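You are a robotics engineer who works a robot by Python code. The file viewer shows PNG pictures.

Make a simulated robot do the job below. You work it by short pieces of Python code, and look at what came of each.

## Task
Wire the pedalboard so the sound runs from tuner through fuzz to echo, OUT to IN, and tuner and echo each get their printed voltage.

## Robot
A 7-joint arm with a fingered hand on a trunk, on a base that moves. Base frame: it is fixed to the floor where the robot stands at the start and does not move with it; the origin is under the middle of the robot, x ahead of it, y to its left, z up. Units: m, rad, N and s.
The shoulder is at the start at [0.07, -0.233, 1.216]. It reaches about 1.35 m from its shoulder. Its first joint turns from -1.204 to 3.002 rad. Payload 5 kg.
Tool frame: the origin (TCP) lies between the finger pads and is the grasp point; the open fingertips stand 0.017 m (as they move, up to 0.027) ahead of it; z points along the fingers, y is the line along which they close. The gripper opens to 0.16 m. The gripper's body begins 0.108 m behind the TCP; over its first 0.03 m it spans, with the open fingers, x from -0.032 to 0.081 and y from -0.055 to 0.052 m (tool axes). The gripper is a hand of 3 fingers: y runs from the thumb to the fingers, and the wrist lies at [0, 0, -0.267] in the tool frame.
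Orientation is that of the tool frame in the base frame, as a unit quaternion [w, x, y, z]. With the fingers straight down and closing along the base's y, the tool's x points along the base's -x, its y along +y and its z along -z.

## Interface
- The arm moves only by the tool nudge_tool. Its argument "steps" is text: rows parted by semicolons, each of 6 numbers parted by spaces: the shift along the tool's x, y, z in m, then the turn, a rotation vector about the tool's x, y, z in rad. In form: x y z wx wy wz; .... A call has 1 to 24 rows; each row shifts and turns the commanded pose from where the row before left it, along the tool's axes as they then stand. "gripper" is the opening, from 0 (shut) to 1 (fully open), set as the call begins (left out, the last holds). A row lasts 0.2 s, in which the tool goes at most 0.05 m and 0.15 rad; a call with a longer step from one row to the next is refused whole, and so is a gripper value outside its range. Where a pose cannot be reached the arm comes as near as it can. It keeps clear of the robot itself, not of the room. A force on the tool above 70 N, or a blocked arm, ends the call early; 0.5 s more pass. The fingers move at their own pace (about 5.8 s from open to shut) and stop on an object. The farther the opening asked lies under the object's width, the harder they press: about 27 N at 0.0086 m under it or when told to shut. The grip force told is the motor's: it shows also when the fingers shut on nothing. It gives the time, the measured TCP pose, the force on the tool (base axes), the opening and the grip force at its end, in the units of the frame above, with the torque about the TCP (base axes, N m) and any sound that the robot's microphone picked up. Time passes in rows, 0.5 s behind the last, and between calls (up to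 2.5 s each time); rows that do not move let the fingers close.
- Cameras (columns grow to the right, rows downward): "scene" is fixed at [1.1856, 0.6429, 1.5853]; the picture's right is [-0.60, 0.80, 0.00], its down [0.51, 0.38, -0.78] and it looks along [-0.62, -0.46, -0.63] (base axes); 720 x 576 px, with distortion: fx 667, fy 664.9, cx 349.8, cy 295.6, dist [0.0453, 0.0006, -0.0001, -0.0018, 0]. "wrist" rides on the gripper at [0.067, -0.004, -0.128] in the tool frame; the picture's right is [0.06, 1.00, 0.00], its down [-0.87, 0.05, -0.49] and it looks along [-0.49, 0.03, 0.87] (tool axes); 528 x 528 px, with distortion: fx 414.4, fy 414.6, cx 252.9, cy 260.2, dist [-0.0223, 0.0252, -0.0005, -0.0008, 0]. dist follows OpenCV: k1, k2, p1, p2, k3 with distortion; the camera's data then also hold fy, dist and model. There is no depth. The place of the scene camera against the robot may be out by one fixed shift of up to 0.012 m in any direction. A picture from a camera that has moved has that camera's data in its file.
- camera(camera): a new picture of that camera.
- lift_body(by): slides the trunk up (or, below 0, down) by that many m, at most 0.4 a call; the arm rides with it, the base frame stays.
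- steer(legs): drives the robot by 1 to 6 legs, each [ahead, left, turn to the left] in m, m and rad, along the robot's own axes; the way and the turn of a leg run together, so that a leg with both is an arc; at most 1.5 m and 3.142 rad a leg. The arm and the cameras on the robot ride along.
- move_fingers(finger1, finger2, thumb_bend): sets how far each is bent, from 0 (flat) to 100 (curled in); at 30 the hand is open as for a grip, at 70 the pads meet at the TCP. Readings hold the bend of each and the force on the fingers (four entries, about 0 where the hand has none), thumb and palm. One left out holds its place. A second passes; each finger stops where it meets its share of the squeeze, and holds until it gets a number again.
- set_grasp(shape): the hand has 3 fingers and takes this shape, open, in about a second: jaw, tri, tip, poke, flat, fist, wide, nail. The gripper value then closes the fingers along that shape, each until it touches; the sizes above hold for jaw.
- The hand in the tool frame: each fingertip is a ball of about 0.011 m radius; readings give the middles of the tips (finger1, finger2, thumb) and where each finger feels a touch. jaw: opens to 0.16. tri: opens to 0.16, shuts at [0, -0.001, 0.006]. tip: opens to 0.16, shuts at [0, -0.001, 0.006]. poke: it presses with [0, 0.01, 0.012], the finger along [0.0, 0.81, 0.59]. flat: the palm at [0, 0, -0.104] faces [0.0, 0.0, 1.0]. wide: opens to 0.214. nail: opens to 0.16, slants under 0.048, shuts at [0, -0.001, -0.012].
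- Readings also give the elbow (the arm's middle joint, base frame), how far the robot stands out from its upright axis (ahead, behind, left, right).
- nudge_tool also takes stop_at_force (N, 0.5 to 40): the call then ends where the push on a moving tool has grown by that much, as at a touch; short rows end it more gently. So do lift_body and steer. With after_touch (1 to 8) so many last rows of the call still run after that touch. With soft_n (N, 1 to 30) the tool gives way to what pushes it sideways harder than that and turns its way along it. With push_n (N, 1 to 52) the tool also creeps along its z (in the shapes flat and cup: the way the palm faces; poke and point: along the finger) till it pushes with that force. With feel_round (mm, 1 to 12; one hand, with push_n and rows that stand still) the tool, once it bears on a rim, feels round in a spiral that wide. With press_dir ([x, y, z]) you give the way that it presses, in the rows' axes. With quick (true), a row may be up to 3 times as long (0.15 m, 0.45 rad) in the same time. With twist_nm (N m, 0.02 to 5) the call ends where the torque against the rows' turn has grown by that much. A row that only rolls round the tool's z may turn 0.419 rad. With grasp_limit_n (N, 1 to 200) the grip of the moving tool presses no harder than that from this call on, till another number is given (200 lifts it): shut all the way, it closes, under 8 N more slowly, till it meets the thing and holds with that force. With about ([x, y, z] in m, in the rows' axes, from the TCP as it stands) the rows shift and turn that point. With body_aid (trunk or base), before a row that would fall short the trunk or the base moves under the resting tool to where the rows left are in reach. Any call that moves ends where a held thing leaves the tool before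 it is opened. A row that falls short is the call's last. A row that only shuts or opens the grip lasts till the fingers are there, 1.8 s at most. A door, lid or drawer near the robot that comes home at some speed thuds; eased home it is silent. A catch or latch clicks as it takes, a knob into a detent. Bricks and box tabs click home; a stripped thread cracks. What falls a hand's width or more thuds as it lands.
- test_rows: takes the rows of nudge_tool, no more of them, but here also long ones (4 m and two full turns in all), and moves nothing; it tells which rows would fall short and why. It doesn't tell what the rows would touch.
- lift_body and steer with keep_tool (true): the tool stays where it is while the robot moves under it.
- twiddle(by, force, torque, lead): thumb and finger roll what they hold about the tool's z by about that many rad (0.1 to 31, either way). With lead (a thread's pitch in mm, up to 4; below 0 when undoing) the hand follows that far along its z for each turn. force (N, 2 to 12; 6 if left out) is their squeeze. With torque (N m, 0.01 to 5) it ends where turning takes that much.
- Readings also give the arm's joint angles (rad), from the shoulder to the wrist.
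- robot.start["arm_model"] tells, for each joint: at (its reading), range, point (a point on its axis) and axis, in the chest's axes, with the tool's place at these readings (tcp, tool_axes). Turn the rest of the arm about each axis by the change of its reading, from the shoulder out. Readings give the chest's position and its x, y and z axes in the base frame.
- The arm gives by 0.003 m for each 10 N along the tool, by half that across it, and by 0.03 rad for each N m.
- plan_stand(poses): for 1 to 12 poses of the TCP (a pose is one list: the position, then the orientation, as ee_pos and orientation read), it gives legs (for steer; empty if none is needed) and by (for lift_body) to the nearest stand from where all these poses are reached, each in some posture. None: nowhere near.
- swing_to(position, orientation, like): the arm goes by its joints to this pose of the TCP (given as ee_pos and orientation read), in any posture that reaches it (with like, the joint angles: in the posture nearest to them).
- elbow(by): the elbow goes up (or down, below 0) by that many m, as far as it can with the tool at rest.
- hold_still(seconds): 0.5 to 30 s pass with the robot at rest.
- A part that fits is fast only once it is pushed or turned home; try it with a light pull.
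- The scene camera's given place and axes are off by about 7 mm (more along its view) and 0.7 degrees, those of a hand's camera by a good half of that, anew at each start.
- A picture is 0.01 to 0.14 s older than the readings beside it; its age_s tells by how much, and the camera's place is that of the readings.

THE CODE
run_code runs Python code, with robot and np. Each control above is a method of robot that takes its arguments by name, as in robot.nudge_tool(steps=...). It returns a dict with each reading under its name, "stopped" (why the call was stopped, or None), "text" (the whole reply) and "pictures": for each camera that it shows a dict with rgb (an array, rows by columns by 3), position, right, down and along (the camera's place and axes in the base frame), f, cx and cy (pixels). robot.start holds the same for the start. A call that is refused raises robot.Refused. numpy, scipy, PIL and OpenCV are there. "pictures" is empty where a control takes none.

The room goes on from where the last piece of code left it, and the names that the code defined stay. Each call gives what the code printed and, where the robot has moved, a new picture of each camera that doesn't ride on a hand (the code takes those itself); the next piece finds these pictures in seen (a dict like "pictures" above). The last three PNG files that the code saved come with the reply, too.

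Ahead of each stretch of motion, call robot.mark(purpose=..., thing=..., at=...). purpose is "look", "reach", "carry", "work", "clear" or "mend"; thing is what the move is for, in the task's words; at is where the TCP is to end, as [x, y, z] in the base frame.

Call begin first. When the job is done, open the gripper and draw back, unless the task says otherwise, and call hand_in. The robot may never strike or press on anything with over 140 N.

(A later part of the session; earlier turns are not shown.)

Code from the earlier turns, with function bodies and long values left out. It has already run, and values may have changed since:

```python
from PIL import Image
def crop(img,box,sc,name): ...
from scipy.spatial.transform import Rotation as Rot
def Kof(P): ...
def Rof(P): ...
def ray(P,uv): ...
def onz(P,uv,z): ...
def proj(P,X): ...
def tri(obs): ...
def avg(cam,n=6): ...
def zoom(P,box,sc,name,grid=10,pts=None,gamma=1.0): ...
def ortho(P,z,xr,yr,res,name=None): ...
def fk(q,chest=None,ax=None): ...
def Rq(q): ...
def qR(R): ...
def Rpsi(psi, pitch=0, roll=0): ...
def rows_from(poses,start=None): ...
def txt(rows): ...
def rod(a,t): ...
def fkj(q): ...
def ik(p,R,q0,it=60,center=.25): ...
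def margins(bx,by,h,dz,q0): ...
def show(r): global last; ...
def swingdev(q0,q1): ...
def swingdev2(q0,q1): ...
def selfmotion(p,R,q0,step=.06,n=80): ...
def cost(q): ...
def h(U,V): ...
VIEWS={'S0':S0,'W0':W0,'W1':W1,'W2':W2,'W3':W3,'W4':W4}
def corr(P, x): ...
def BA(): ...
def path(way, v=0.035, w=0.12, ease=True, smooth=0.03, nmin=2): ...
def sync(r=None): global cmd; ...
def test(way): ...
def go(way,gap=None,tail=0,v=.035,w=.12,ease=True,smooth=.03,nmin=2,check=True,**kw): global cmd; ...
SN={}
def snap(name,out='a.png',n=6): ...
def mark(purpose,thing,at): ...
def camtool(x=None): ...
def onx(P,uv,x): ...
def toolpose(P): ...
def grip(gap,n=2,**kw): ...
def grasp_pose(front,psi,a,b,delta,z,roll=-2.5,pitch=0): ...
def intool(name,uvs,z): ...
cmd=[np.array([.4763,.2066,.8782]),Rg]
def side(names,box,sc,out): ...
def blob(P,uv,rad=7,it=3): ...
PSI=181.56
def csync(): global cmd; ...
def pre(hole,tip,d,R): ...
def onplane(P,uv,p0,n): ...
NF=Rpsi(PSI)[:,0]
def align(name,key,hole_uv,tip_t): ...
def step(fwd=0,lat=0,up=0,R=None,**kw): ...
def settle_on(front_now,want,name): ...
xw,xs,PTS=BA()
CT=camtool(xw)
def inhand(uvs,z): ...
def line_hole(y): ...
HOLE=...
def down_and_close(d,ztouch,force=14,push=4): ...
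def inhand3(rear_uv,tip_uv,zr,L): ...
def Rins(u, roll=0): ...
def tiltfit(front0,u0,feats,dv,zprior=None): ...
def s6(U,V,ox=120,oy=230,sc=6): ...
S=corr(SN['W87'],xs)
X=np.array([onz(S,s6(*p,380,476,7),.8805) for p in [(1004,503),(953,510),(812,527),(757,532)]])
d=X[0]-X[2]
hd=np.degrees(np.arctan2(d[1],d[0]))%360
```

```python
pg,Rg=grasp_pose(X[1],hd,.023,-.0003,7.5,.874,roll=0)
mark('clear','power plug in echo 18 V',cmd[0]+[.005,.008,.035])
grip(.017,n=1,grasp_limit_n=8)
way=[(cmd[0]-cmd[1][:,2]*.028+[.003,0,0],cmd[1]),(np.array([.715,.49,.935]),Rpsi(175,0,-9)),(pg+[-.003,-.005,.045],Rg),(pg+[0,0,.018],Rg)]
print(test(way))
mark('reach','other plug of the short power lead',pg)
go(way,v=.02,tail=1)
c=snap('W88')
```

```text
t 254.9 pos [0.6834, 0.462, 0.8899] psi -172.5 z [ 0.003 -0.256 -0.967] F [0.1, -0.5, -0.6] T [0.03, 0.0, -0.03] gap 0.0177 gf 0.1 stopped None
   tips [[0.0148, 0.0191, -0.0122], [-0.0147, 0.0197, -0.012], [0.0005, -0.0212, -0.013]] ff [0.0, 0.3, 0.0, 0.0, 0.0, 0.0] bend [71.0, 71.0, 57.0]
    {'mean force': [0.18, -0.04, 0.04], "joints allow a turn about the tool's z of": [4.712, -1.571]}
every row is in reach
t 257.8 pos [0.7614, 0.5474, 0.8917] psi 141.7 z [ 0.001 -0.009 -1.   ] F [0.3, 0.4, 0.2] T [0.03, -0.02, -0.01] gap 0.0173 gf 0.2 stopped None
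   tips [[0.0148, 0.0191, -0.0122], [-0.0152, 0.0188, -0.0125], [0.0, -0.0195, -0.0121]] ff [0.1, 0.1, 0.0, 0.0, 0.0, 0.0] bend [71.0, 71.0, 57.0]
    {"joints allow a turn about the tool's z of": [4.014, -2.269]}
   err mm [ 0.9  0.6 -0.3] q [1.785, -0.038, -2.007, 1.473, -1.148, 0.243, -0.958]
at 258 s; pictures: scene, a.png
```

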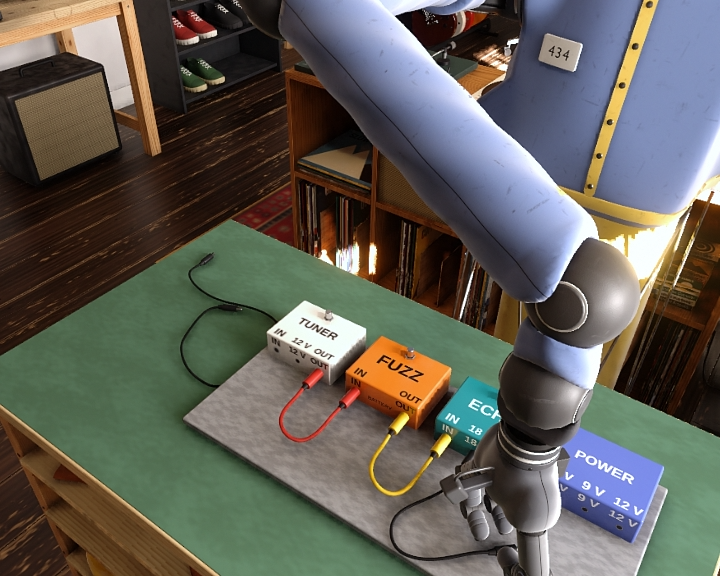

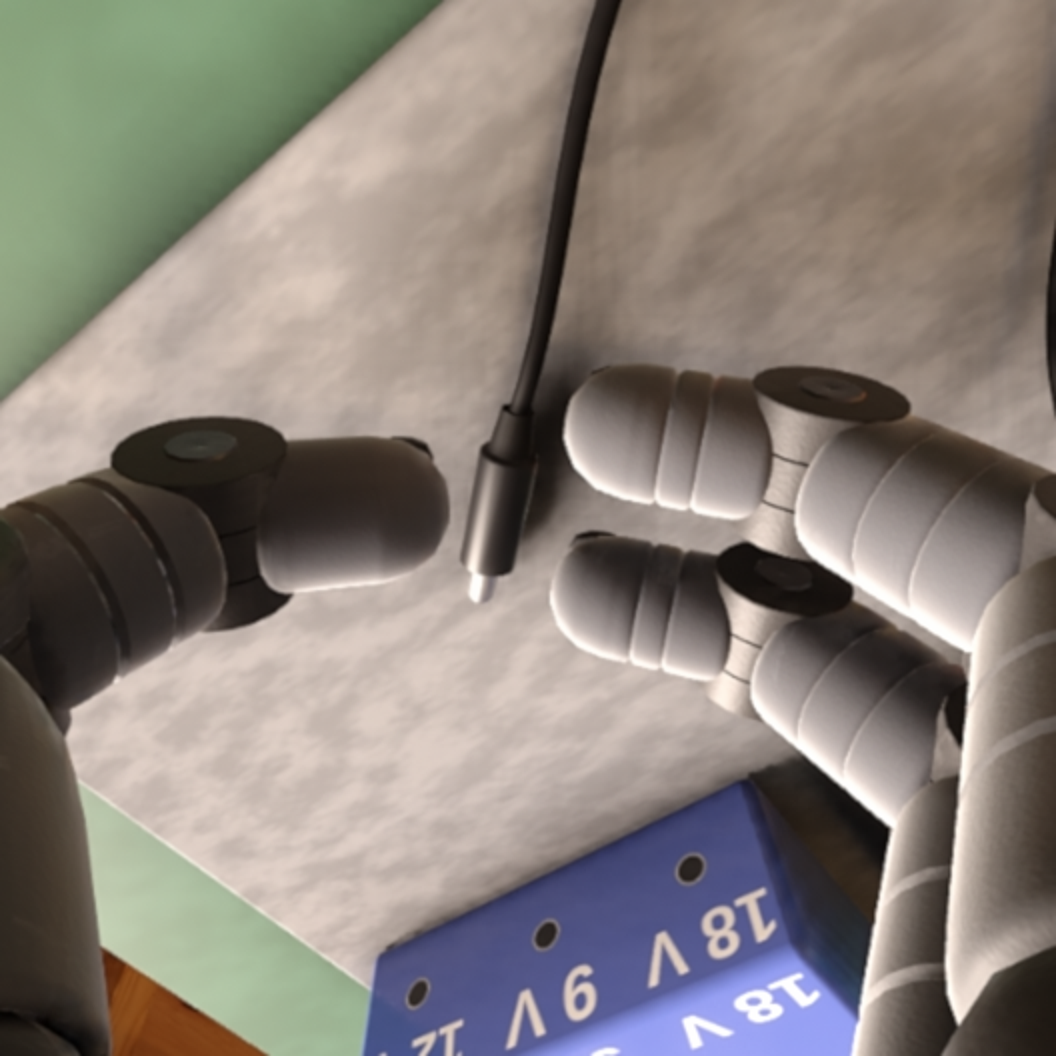

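```python
X=intool('W88',[h(479,598),h(486,565),h(508,454),h(518,411)],.881)
d=settle_on(X[1],[-.0232,-.0034],'W88');print(d)
for k,uv in dict(p18=h(690,868),p12=h(417,993)).items(): print(k,onplane(c,uv,HOLE[k],NF),HOLE[k])
def down_and_close2(d,ztouch,force=8,push=3,R=None):
    R=cmd[1] if R is None else R;xy=(cmd[0]+d)[:2]
    r=go([(np.r_[xy,ztouch+.009],R),(np.r_[xy,ztouch-.003],R)],v=.003,stop_at_force=3,ease=False,check=False,smooth=0)
    t=[p for p in (r.get('touch') or []) if p]
    if any(abs(p[1])>.03 for p in t) or r['ee_pos'][2]>ztouch+.005: print('EARLY TOUCH');return
    r=grip(0,n=5,push_n=push,grasp_limit_n=force);csync()
if np.linalg.norm(d)<.004:
    down_and_close2(d,.875)
    c=snap('W89')
    zoom(VIEWS['W89'],(190,180,320,350),7,'b.png',10,gamma=0.5)
```

```text
[0.738 0.568 0.881] [-31.7  -2.6  10.1]
[0.7436 0.5623 0.881 ] [-23.8  -1.5  10.1]
[0.7606 0.5451 0.881 ] [ 0.2  1.4 10.3]
[0.7664 0.5388 0.881 ] [ 8.6  2.7 10.3]
heading 134.2 len [ 8.  24.2  8.5]
[-0.0016 -0.0011  0.    ]
p18 [0.6586 0.5667 0.8946] [0.6585 0.5677 0.8935]
p12 [0.6564 0.6464 0.8946] [0.6563 0.6478 0.8935]
t 259.9 pos [0.7598, 0.5457, 0.8752] psi 141.7 z [ 0.001 -0.009 -1.   ] F [0.5, 0.4, 1.6] T [-0.02, 0.0, 0.02] gap 0.0178 gf 0.1 stopped stopped in row 7: the force on the tool changed by as much as was asked; the commanded pose now lies on the row's line, as far along as the tool got
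   tips [[0.0148, 0.0191, -0.0122], [-0.0152, 0.0188, -0.0125], [-0.0002, -0.021, -0.013]] ff [0.0, 0.0, 0.0, 0.1, 0.0, 0.0] bend [71.0, 71.0, 56.0]
    {"joints allow a turn about the tool's z of": [4.014, -2.269], 'stopped in row 7': "the force on the tool changed by as much as was asked; the commanded pose now lies on the row's line, as far along as the tool got"}
t 262.7 pos [0.7604, 0.5454, 0.874] psi 141.7 z [ 0.001 -0.009 -1.   ] F [0.4, -0.4, 2.9] T [-0.01, 0.04, 0.0] gap 0.001 gf 4.7 stopped None
   tips [[0.0147, 0.0067, -0.0104], [-0.0152, 0.0116, -0.0108], [-0.0001, -0.0147, -0.013]] ff [1.9, 3.8, 0.0, 0.1, 6.9, 0.0] bend [75.0, 74.0, 60.0]
    {'mean force': [0.28, -0.09, 3.48], 'touch': [[0.0115, 0.0042, -0.0048], [-0.0152, 0.0045, -0.0073], [0.0003, -0.0055, -0.0091]], "joints allow a turn about the tool's z of": [4.014, -2.269]}
at 264 s; pictures: scene, a.png, b.png
```

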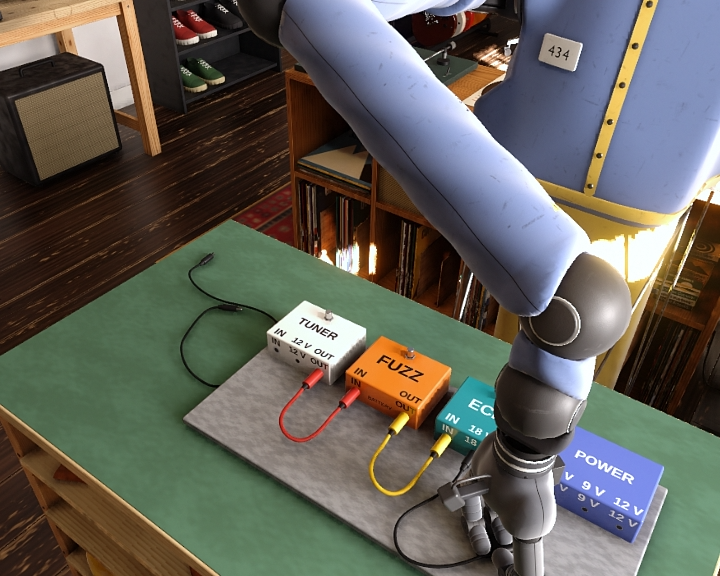

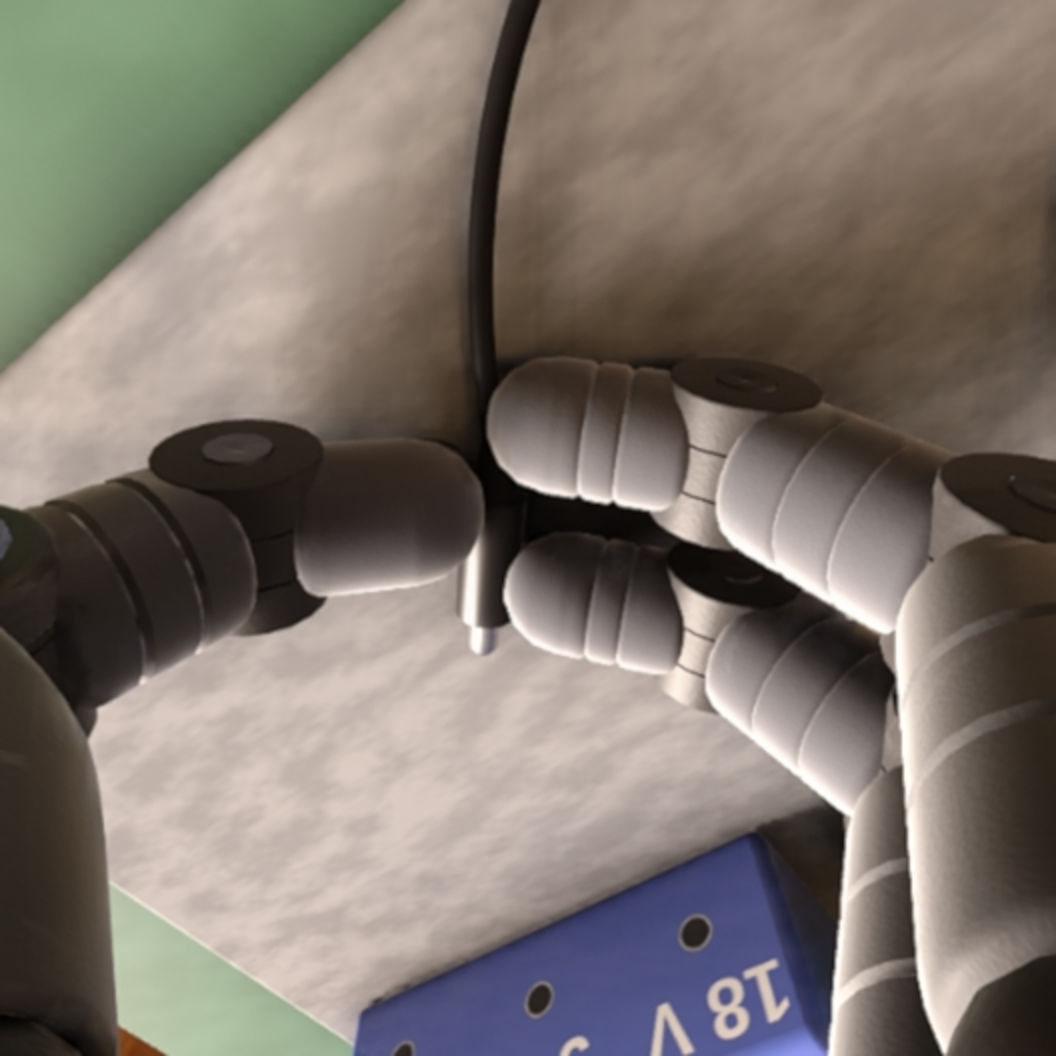

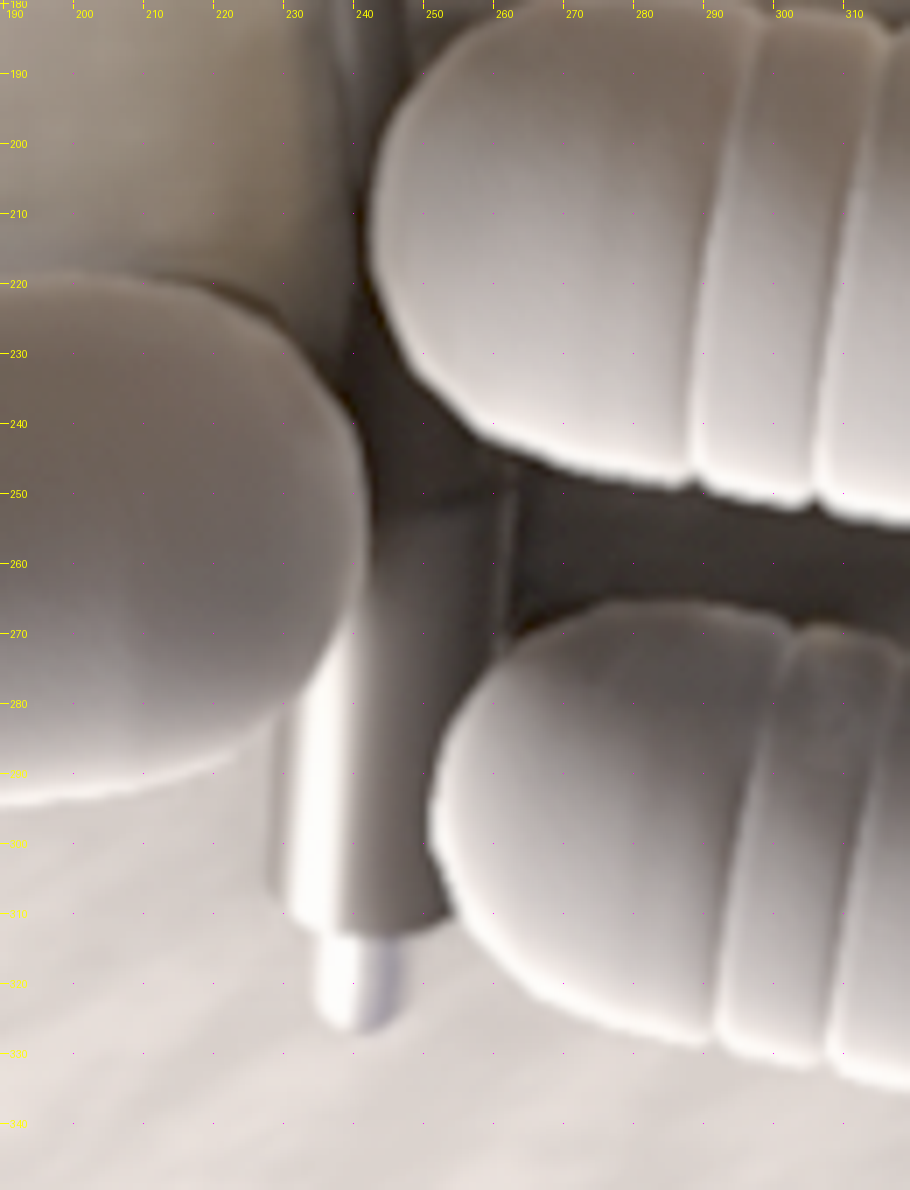

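```python
X89=intool('W89',[(240.7,325.5),(242,308),(249,250.5)],.881)
Xh,de=inhand([(240.7,325.5),(242,308),(249,250.5)],-.006)
tip=Xh[0];Ri=Rpsi(PSI+de+1.5);pp=pre(HOLE['p18']+[0,-.001,.001],tip,.010,Ri);print(pp)
mark('carry','short power lead plug to power 18 V',pp)
go([(cmd[0]+[0,0,.012],cmd[1]),(pp+[.015,0,.002],Ri),(pp,Ri)],v=.009,w=.1,tail=1,grasp_limit_n=11)
c=snap('W90')
side(['W89','W90'],(200,190,290,360),6,'b.png')
zoom(VIEWS['W90'],(200,200,290,360),7,'c.png',10,gamma=0.5)
```

```text
[0.7355 0.5658 0.881 ] [-31.8  -1.4  -6.6]
[0.7416 0.5608 0.881 ] [-23.9  -1.3  -6.6]
[0.7591 0.5454 0.881 ] [-0.6  0.  -6.5]
heading 139.1 len [ 7.9 23.4]
[[-32.4, -1.5, -6.0], [-24.5, -1.4, -6.0], [-1.0, -0.1, -6.0]] len [ 8.  23.5] delta 2.6
[0.701  0.5687 0.8885]
t 266.8 pos [0.7009, 0.5691, 0.8885] psi -174.2 z [-0.     0.002 -1.   ] F [0.4, -0.6, 0.2] T [-0.02, 0.0, 0.02] gap 0.0 gf 10.9 stopped None
   tips [[0.0149, 0.0071, -0.0109], [-0.0147, 0.0111, -0.0107], [0.0005, -0.0132, -0.0128]] ff [1.8, 5.1, 0.0, 0.1, 9.6, 0.1] bend [76.0, 74.0, 60.0]
    {'touch': [[0.0086, 0.002, -0.0066], [-0.0171, 0.0042, -0.0043], [-0.0031, -0.0059, -0.0046]], "joints allow a turn about the tool's z of": [4.712, -1.745]}
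   err mm [-0.1  0.4 -0. ] q [1.861, -0.086, -2.082, 1.606, -1.019, 0.257, -1.553]
at 267 s; pictures: scene, a.png, b.png, c.png
```

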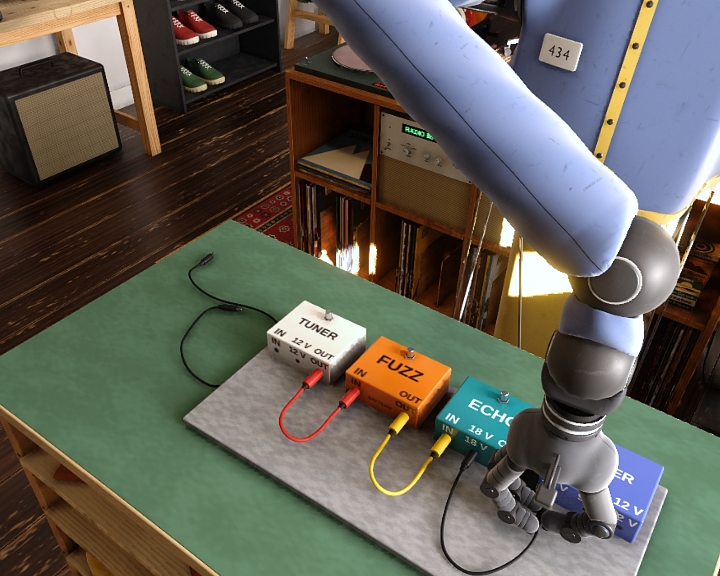

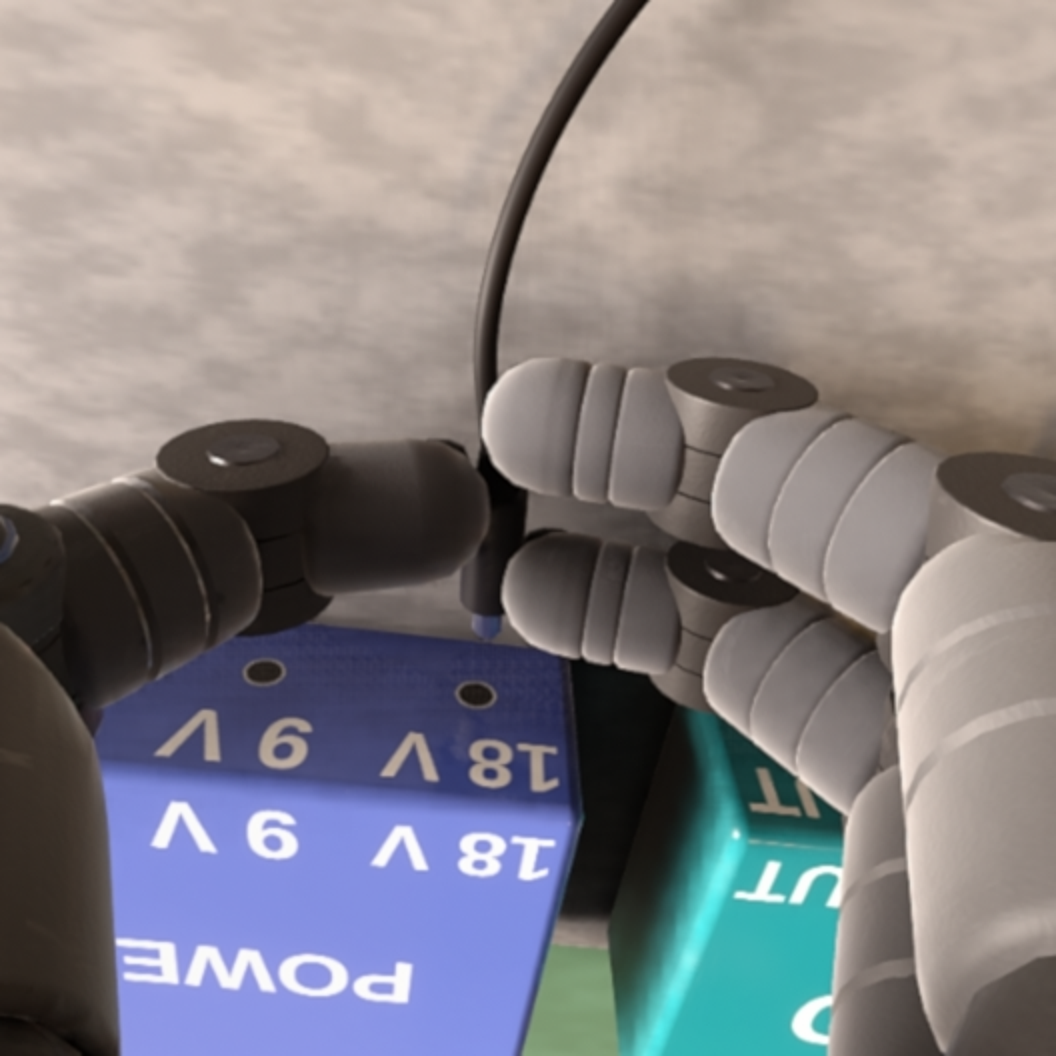

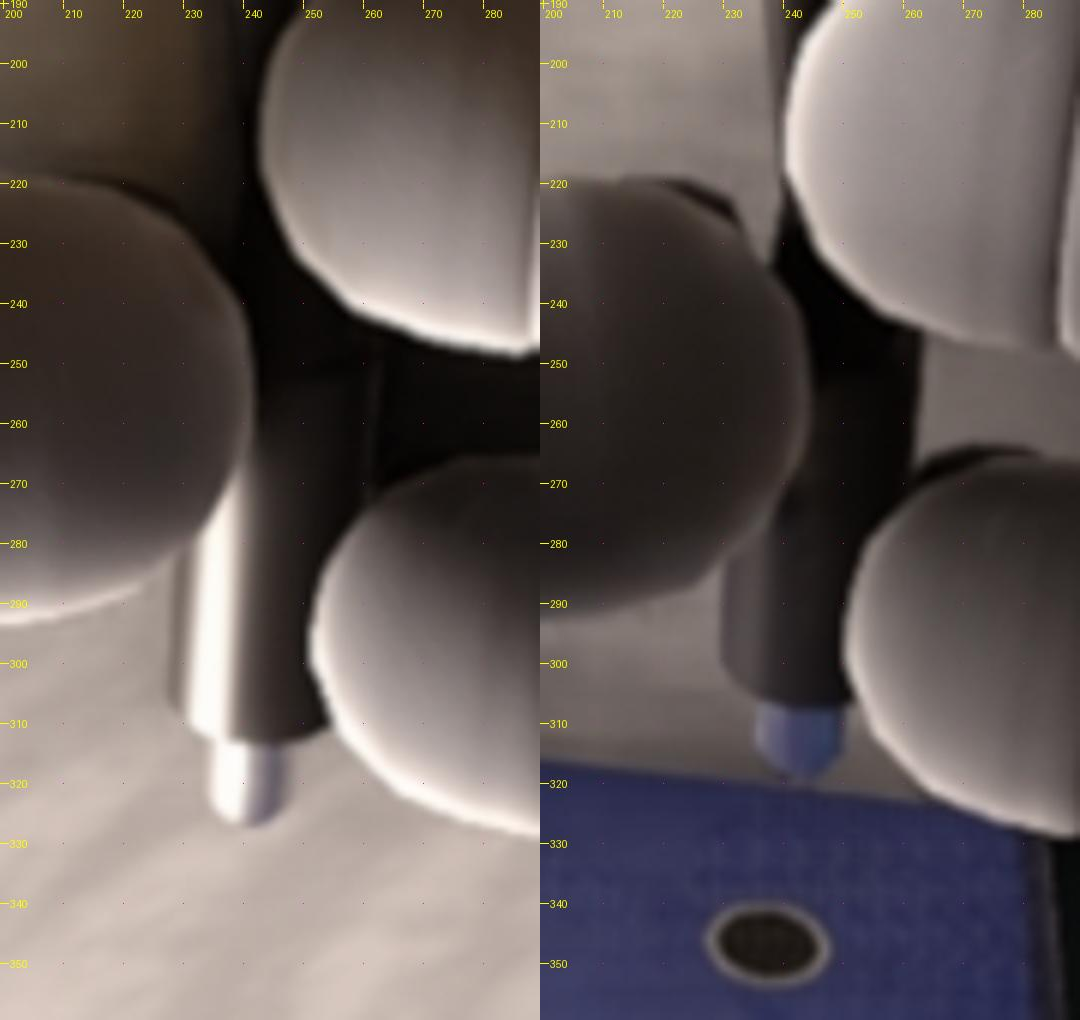

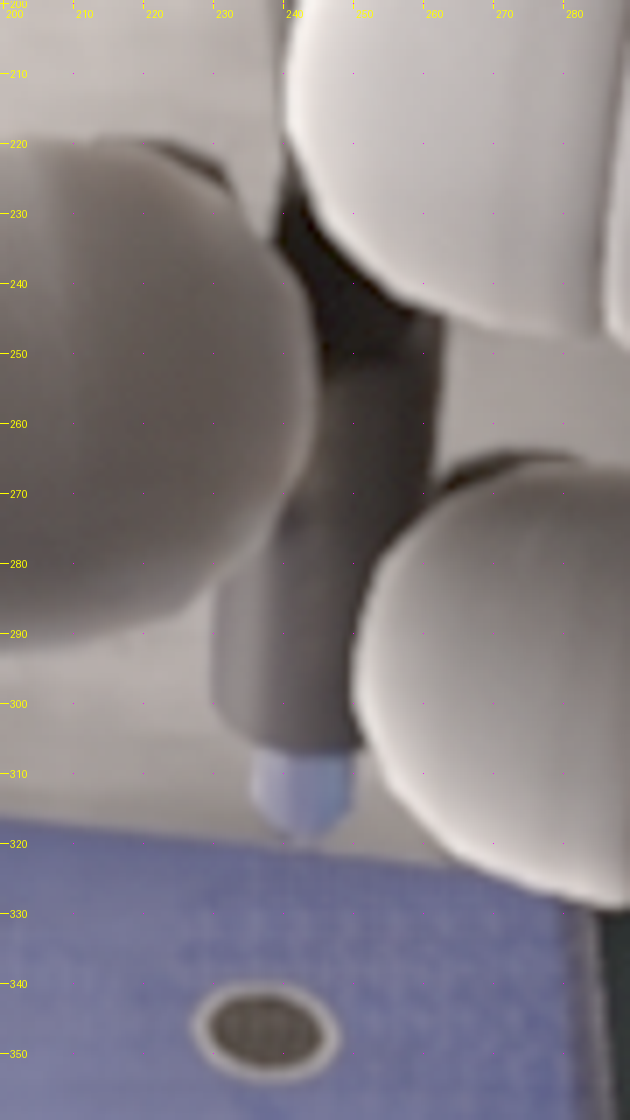

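```python
def fitplug(tipuv,rearuv,zr,L):
    B=onz(CT,rearuv,zr);zs=np.linspace(zr-.008,zr+.010,361)
    T=[onz(CT,tipuv,z) for z in zs];e=[abs(np.linalg.norm(t-B)-L) for t in T];T=T[int(np.argmin(e))]
    u=(B-T)/np.linalg.norm(B-T);print('tip',(T*1e3).round(1),'rear',(B*1e3).round(1),'tilt %.1f delta %.1f'%(np.degrees(np.arcsin(-u[2])),np.degrees(np.arctan2(u[1],u[0]))))
    return T,u
L=np.linalg.norm(onz(CT,(240.7,325.5),-.0064)-onz(CT,(249,250.5),-.0064));print(L)
for zr in (-.006,-.0055,-.005):
    T,u=fitplug((242.5,317.9),(249.8,250),zr,L);align('W90','p18',(237.5,346.7),T)
S=corr(SN['W90'],xs);tp,tR=toolpose(VIEWS['W90'])
zoom(SN['W90'],(510,480,600,560),10,'b.png',10,pts=[proj(S,tp+tR@T)],gamma=.6)
```

```text
0.03138202105610759
tip [-31.9  -1.   -2.1] rear [-0.8  0.2 -6. ] tilt 7.1 delta 2.2
hole [0.6586 0.5666 0.8919] tip [0.6697 0.5665 0.8885] dist 11.2 lateral(tool y) -0.39 up 3.41 tcp-cmd [ 0.6  0.  -2.1]
tip [-32.2  -1.   -1.8] rear [-1.   0.2 -5.5] tilt 6.9 delta 2.2
hole [0.6586 0.5666 0.8919] tip [0.6695 0.5665 0.8882] dist 10.9 lateral(tool y) -0.41 up 3.76 tcp-cmd [ 0.6  0.  -2.1]
tip [-32.5  -1.   -1.4] rear [-1.3  0.2 -5. ] tilt 6.6 delta 2.2
hole [0.6586 0.5666 0.8919] tip [0.6692 0.5665 0.8878] dist 10.6 lateral(tool y) -0.43 up 4.11 tcp-cmd [ 0.6  0.  -2.1]
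at 267 s; pictures: b.png
```

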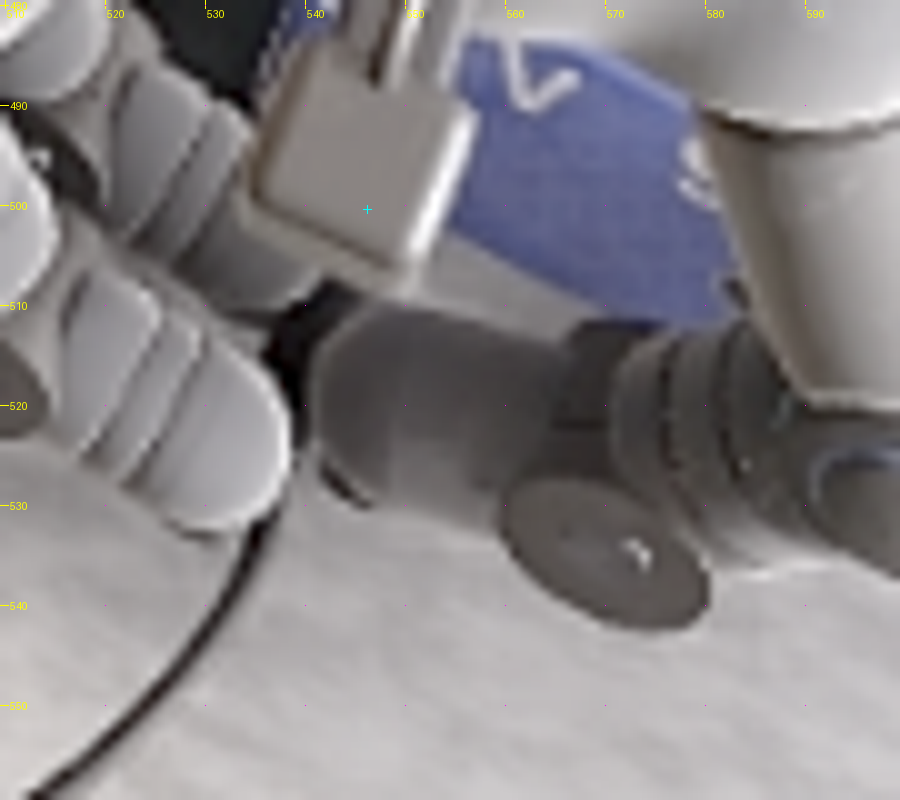

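```python
def holefit(name,uv,uv2,sp,R=None):
    # hole in the tool frame from its known spacing to a neighbouring hole on the same face
    R=VIEWS[name]['cmd'][1] if R is None else R
    n=R.T@NF;o,d1=ray(CT,uv);_,d2=ray(CT,uv2)
    a=d1/abs(d1@n);b=d2/abs(d2@n);k=sp/np.linalg.norm(a-b);return o+k*a
def dark(P,uv,r=13):
    g=P['rgb'].astype(float);u0,v0=int(round(uv[0])),int(round(uv[1]));w=g[v0-r:v0+r+1,u0-r:u0+r+1]
    from scipy import ndimage as ni
    w=ni.zoom(w,(6,6,1),order=3,grid_mode=True,mode='nearest');c0=w[w.shape[0]//2-6:w.shape[0]//2+6,w.shape[1]//2-6:w.shape[1]//2+6].mean((0,1))
    m=np.linalg.norm(w-c0,axis=2)<35;l,_=ni.label(m);m=ni.binary_fill_holes(l==l[l.shape[0]//2,l.shape[1]//2]);cv,cu=ni.center_of_mass(m)
    return (u0-r+(cu+.5)/6-.5,v0-r+(cv+.5)/6-.5),m.sum()/36
a_,b_=dark(VIEWS['W90'],(237.5,346.7)),dark(VIEWS['W90'],h(264,672));print(a_,b_)
Ht=holefit('W90',a_[0],b_[0],.040);print('hole in tool',Ht*1e3,'world by cmd',cmd[0]+cmd[1]@Ht)
a2,b2=dark(VIEWS['W83'],(230.9,338.6)),dark(VIEWS['W83'],h(242,688));H2=holefit('W83',a2[0],b2[0],.040);print(a2,b2,'W83',VIEWS['W83']['cmd'][0]+VIEWS['W83']['cmd'][1]@H2)
```

```text
((np.float64(237.48319489309335), np.float64(346.86502076603597)), np.float64(120.38888888888889)) ((np.float64(131.66336079196475), np.float64(335.5476732422863)), np.float64(128.13888888888889))
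hole in tool [-42.8799  -2.305   -5.8989] world by cmd [0.6581 0.5667 0.8944]
((np.float64(230.9690578328567), np.float64(338.69764855417856)), np.float64(116.55555555555556)) ((np.float64(120.73235449038715), np.float64(343.4845053112106)), np.float64(210.94444444444446)) W83 [0.6605 0.463  0.8946]
at 267 s; pictures: none, as the robot has not moved
```

```python
T,u=fitplug((242.5,317.9),(249.8,250),-.0055,L)
Hw=cmd[0]+cmd[1]@Ht
Ri=Rot.from_rotvec([0,0,np.radians(1)]).as_matrix()@Rins(u,0);pp=pre(Hw,T,.004,Ri);print(pp)
go([(pp,Ri)],v=.003,w=.04,tail=1)
c=snap('W91')
zoom(VIEWS['W91'],(200,200,290,360),7,'b.png',10,gamma=0.6)
```

```text
tip [-32.2  -1.   -1.8] rear [-1.   0.2 -5.5] tilt 6.9 delta 2.2
[0.6938 0.5685 0.8888]
t 268.4 pos [0.6938, 0.5678, 0.8884] psi -175.0 z [-0.12   0.001 -0.993] F [-0.4, 0.0, -0.3] T [0.02, 0.03, 0.01] gap 0.0 gf 11.0 stopped None
   tips [[0.0152, 0.006, -0.0122], [-0.0147, 0.0111, -0.0107], [0.0005, -0.0132, -0.0128]] ff [1.9, 4.9, 0.0, 0.0, 9.3, 0.0] bend [76.0, 74.0, 60.0]
    {'touch': [[0.008, 0.0022, -0.0074], [-0.0159, 0.0043, -0.0039], [-0.0028, -0.0058, -0.0049]], "joints allow a turn about the tool's z of": [4.712, -1.745]}
   err mm [ 0.  -0.7 -0.4] q [1.841, -0.086, -2.079, 1.545, -1.031, 0.387, -1.59]
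at 268 s; pictures: scene, a.png, b.png
```

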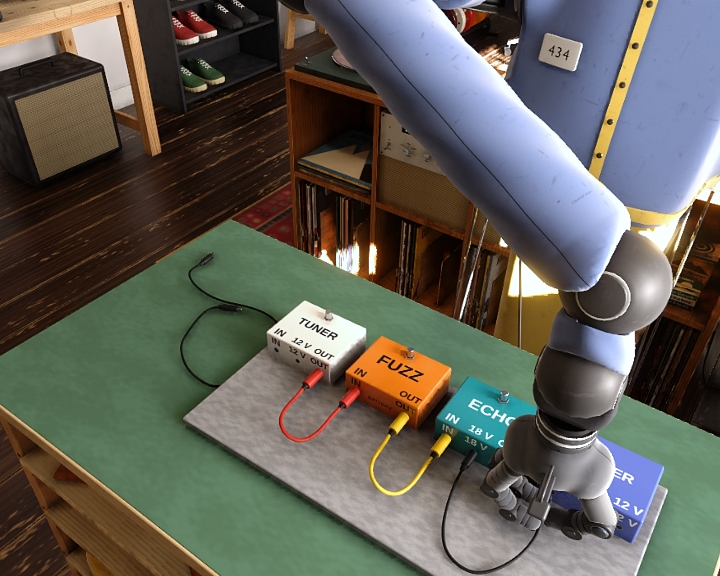

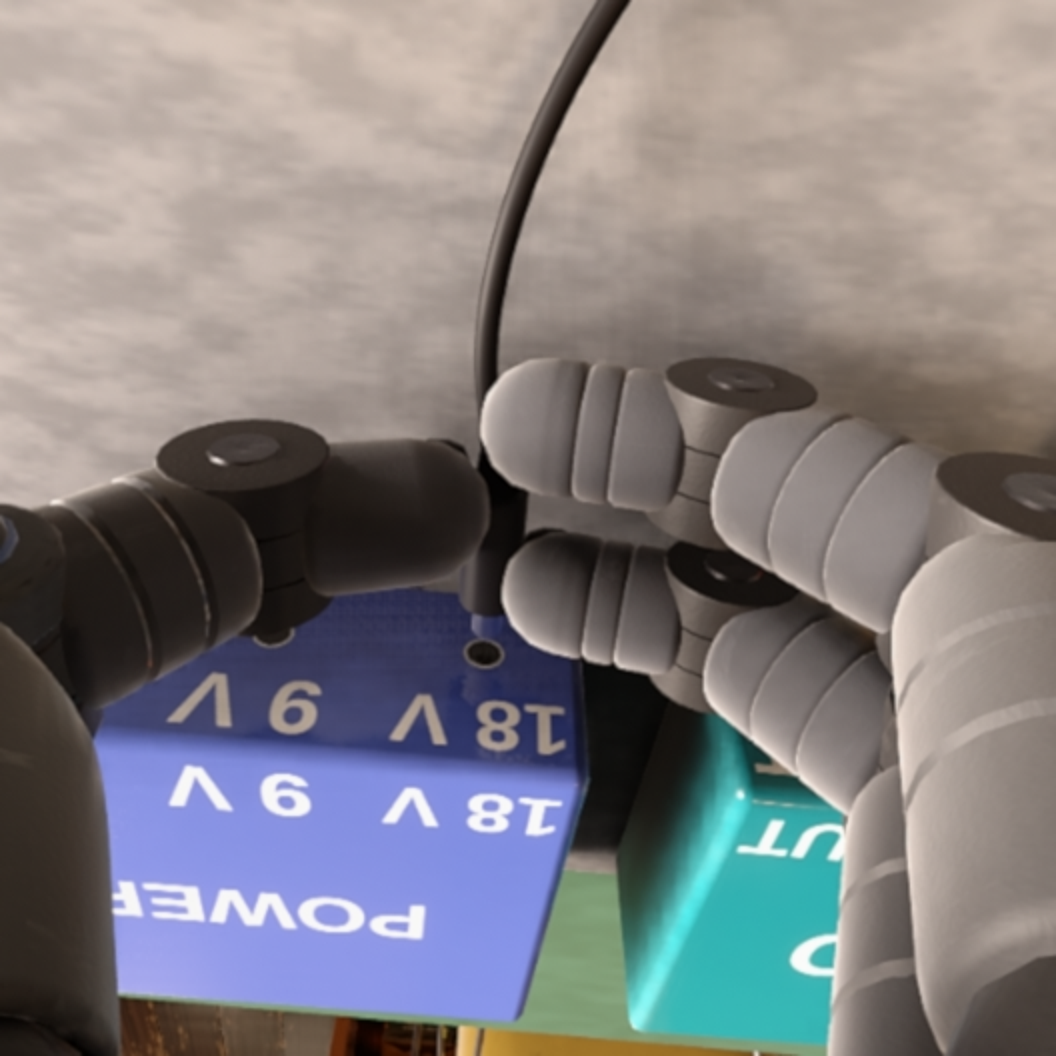

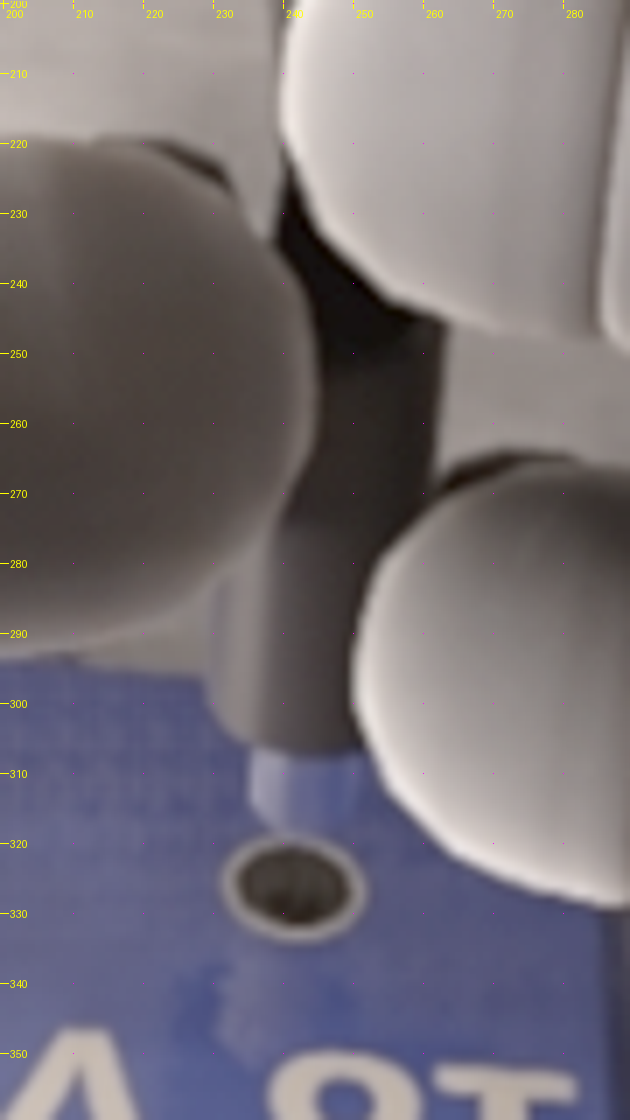

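```python
al=align('W91','p18',(241.5,326.4),T)
mark('work','short power lead plug into power 18 V',cmd[0]-NF*.012)
r=step(.0075,lat=.0001,stop_at_force=3,v=.0015)
c=snap('W92')
zoom(VIEWS['W92'],(200,200,290,360),7,'b.png',10,gamma=0.6)
```

```text
hole [0.6585 0.5678 0.895 ] tip [0.6621 0.5679 0.8942] dist 3.5 lateral(tool y) 0.09 up 0.85 tcp-cmd [-0.   1.3 -0.1]
t 270.6 pos [0.6877, 0.5687, 0.8875] psi -175.0 z [-0.118  0.003 -0.993] F [2.3, 0.8, -0.1] T [-0.01, 0.0, -0.03] gap 0.0 gf 11.4 stopped stopped in row 6: the force on the tool changed by as much as was asked; the commanded pose now lies on the row's line, as far along as the tool got
   tips [[0.0152, 0.006, -0.0122], [-0.0147, 0.0111, -0.0107], [0.0005, -0.0132, -0.0128]] ff [0.9, 5.5, 0.0, 0.1, 10.9, 0.0] bend [76.0, 74.0, 60.0]
    {'touch': [[0.0084, 0.0014, -0.0072], [-0.0142, 0.0036, -0.0045], [-0.0043, -0.0061, -0.0036]], "joints allow a turn about the tool's z of": [4.712, -1.745], 'stopped in row 6': "the force on the tool changed by as much as was asked; the commanded pose now lies on the row's line, as far along as the tool got"}
at 271 s; pictures: scene, a.png, b.png
```

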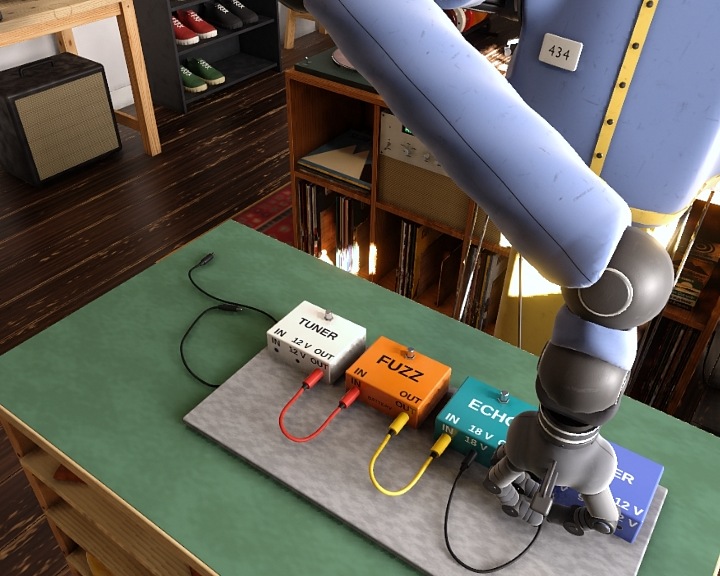

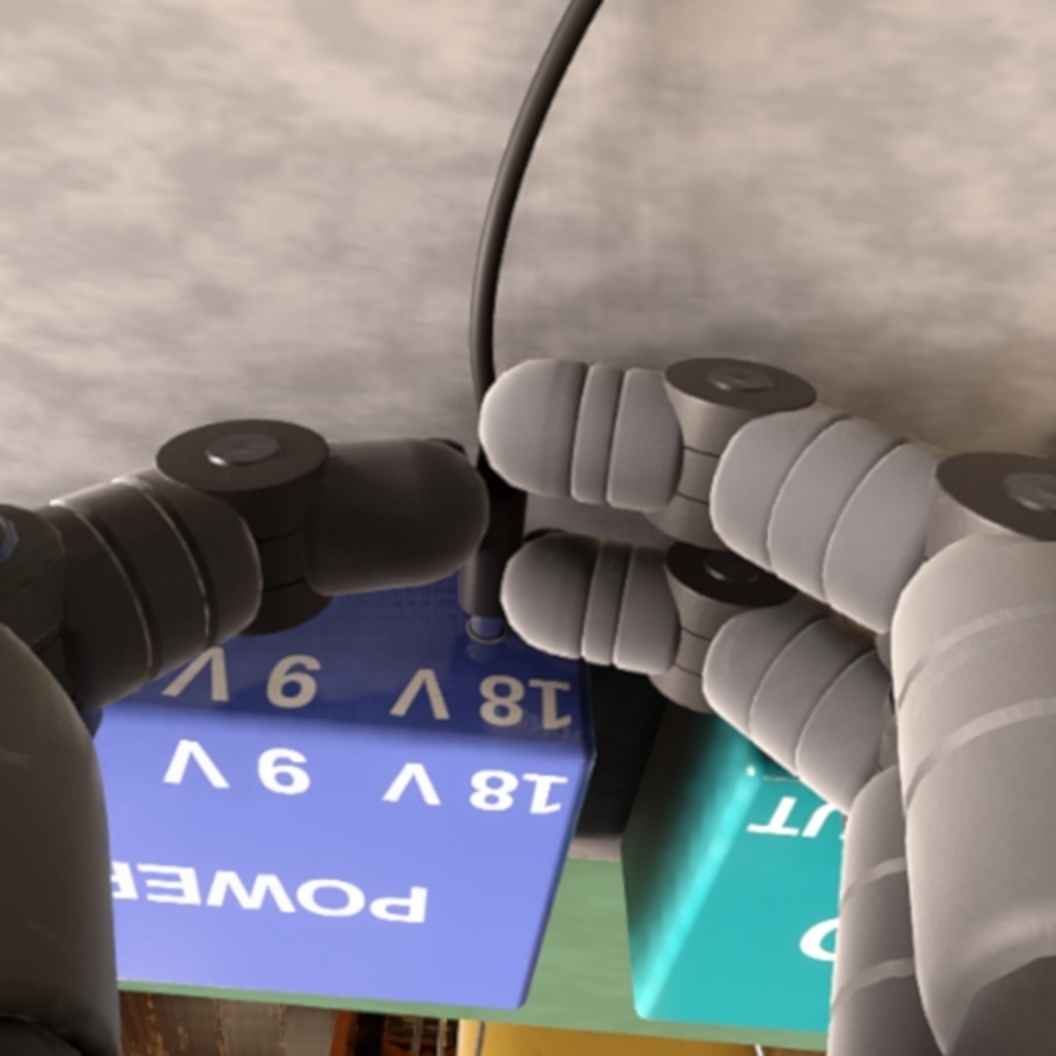

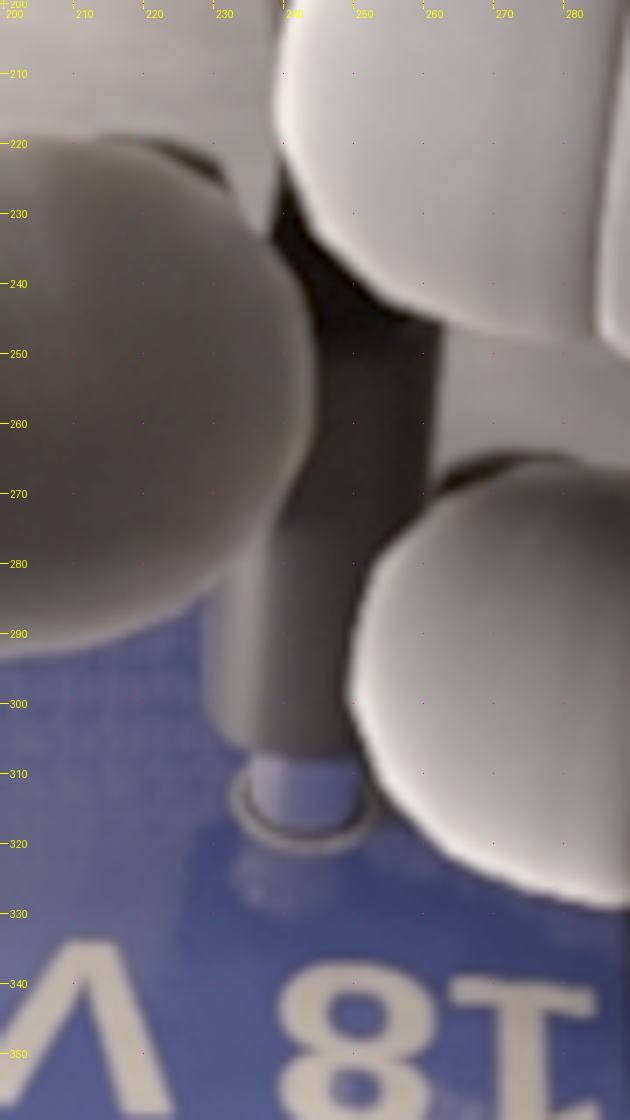

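```python
r=step(.0092,up=.0006,stop_at_force=13,grasp_limit_n=15,tail=1,v=.0015)
c=snap('W93')
zoom(VIEWS['W93'],(200,200,290,360),7,'b.png',10,gamma=0.6)
```

```text
t 272.6 pos [0.6817, 0.568, 0.8893] psi -175.4 z [-0.116 -0.001 -0.993] F [12.5, 0.5, -1.2] T [-0.01, 0.0, -0.01] gap 0.0 gf 15.2 stopped None
   tips [[0.0152, 0.006, -0.0122], [-0.0147, 0.0111, -0.0107], [0.0005, -0.0132, -0.0128]] ff [7.3, 7.3, 0.1, 0.1, 14.7, 0.1] bend [76.0, 74.0, 60.0]
    {'touch': [[0.0099, 0.0003, -0.0054], [-0.0149, 0.0039, -0.0045], [-0.0036, -0.0069, -0.0037]], "joints allow a turn about the tool's z of": [4.712, -1.745]}
   err mm [ 3.2 -0.4  1.2] q [1.845, -0.079, -2.068, 1.58, -1.033, 0.368, -1.562]
at 273 s; pictures: scene, a.png, b.png
```

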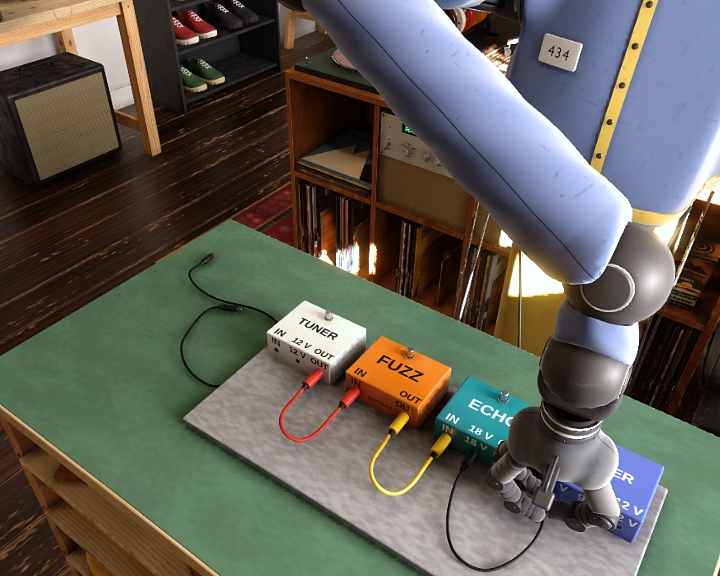

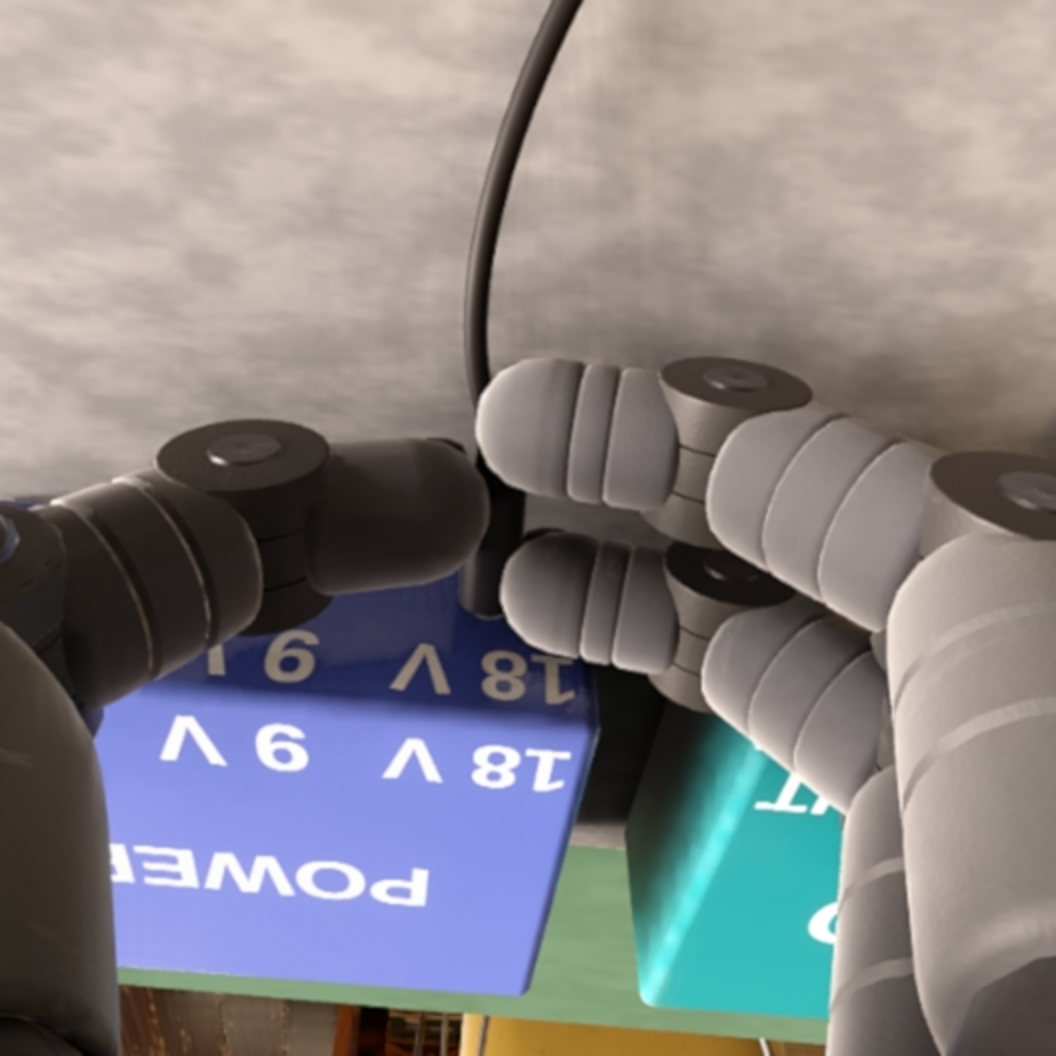

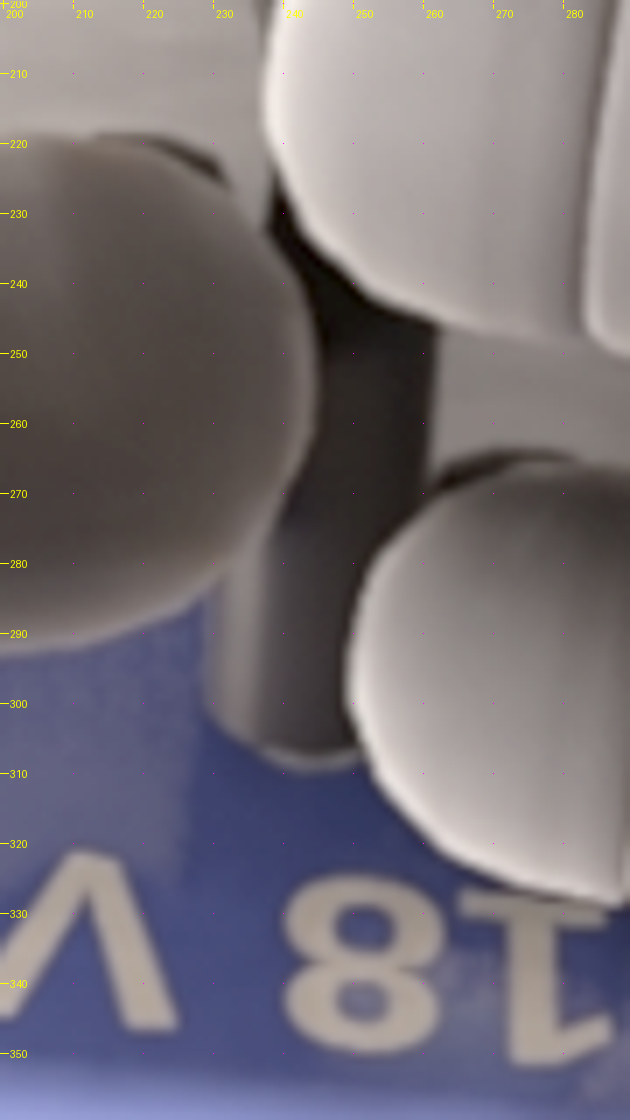

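```python
r=step(.0016,stop_at_force=7,grasp_limit_n=18,tail=2,v=.0008)
c=snap('W94')
side(['W93','W94'],(200,200,290,360),6,'b.png')
```

```text
t 273.8 pos [0.6803, 0.5674, 0.8898] psi -175.1 z [-0.114 -0.001 -0.993] F [12.5, 0.6, -1.2] T [0.0, 0.04, -0.05] gap 0.0 gf 18.1 stopped None
   tips [[0.0152, 0.006, -0.0122], [-0.0147, 0.0111, -0.0107], [0.0009, -0.0132, -0.0122]] ff [7.8, 9.0, 0.0, 0.0, 17.7, 0.0] bend [76.0, 74.0, 61.0]
    {'mean force': [12.95, 0.12, -0.33], 'touch': [[0.009, 0.0004, -0.0033], [-0.0169, 0.0035, -0.005], [-0.0035, -0.0062, -0.0041]], "joints allow a turn about the tool's z of": [4.712, -1.745], 'heard': 'snap'}
   err mm [ 3.4 -1.   1.7] q [1.845, -0.077, -2.066, 1.585, -1.033, 0.367, -1.56]
at 274 s; pictures: scene, a.png, b.png
```

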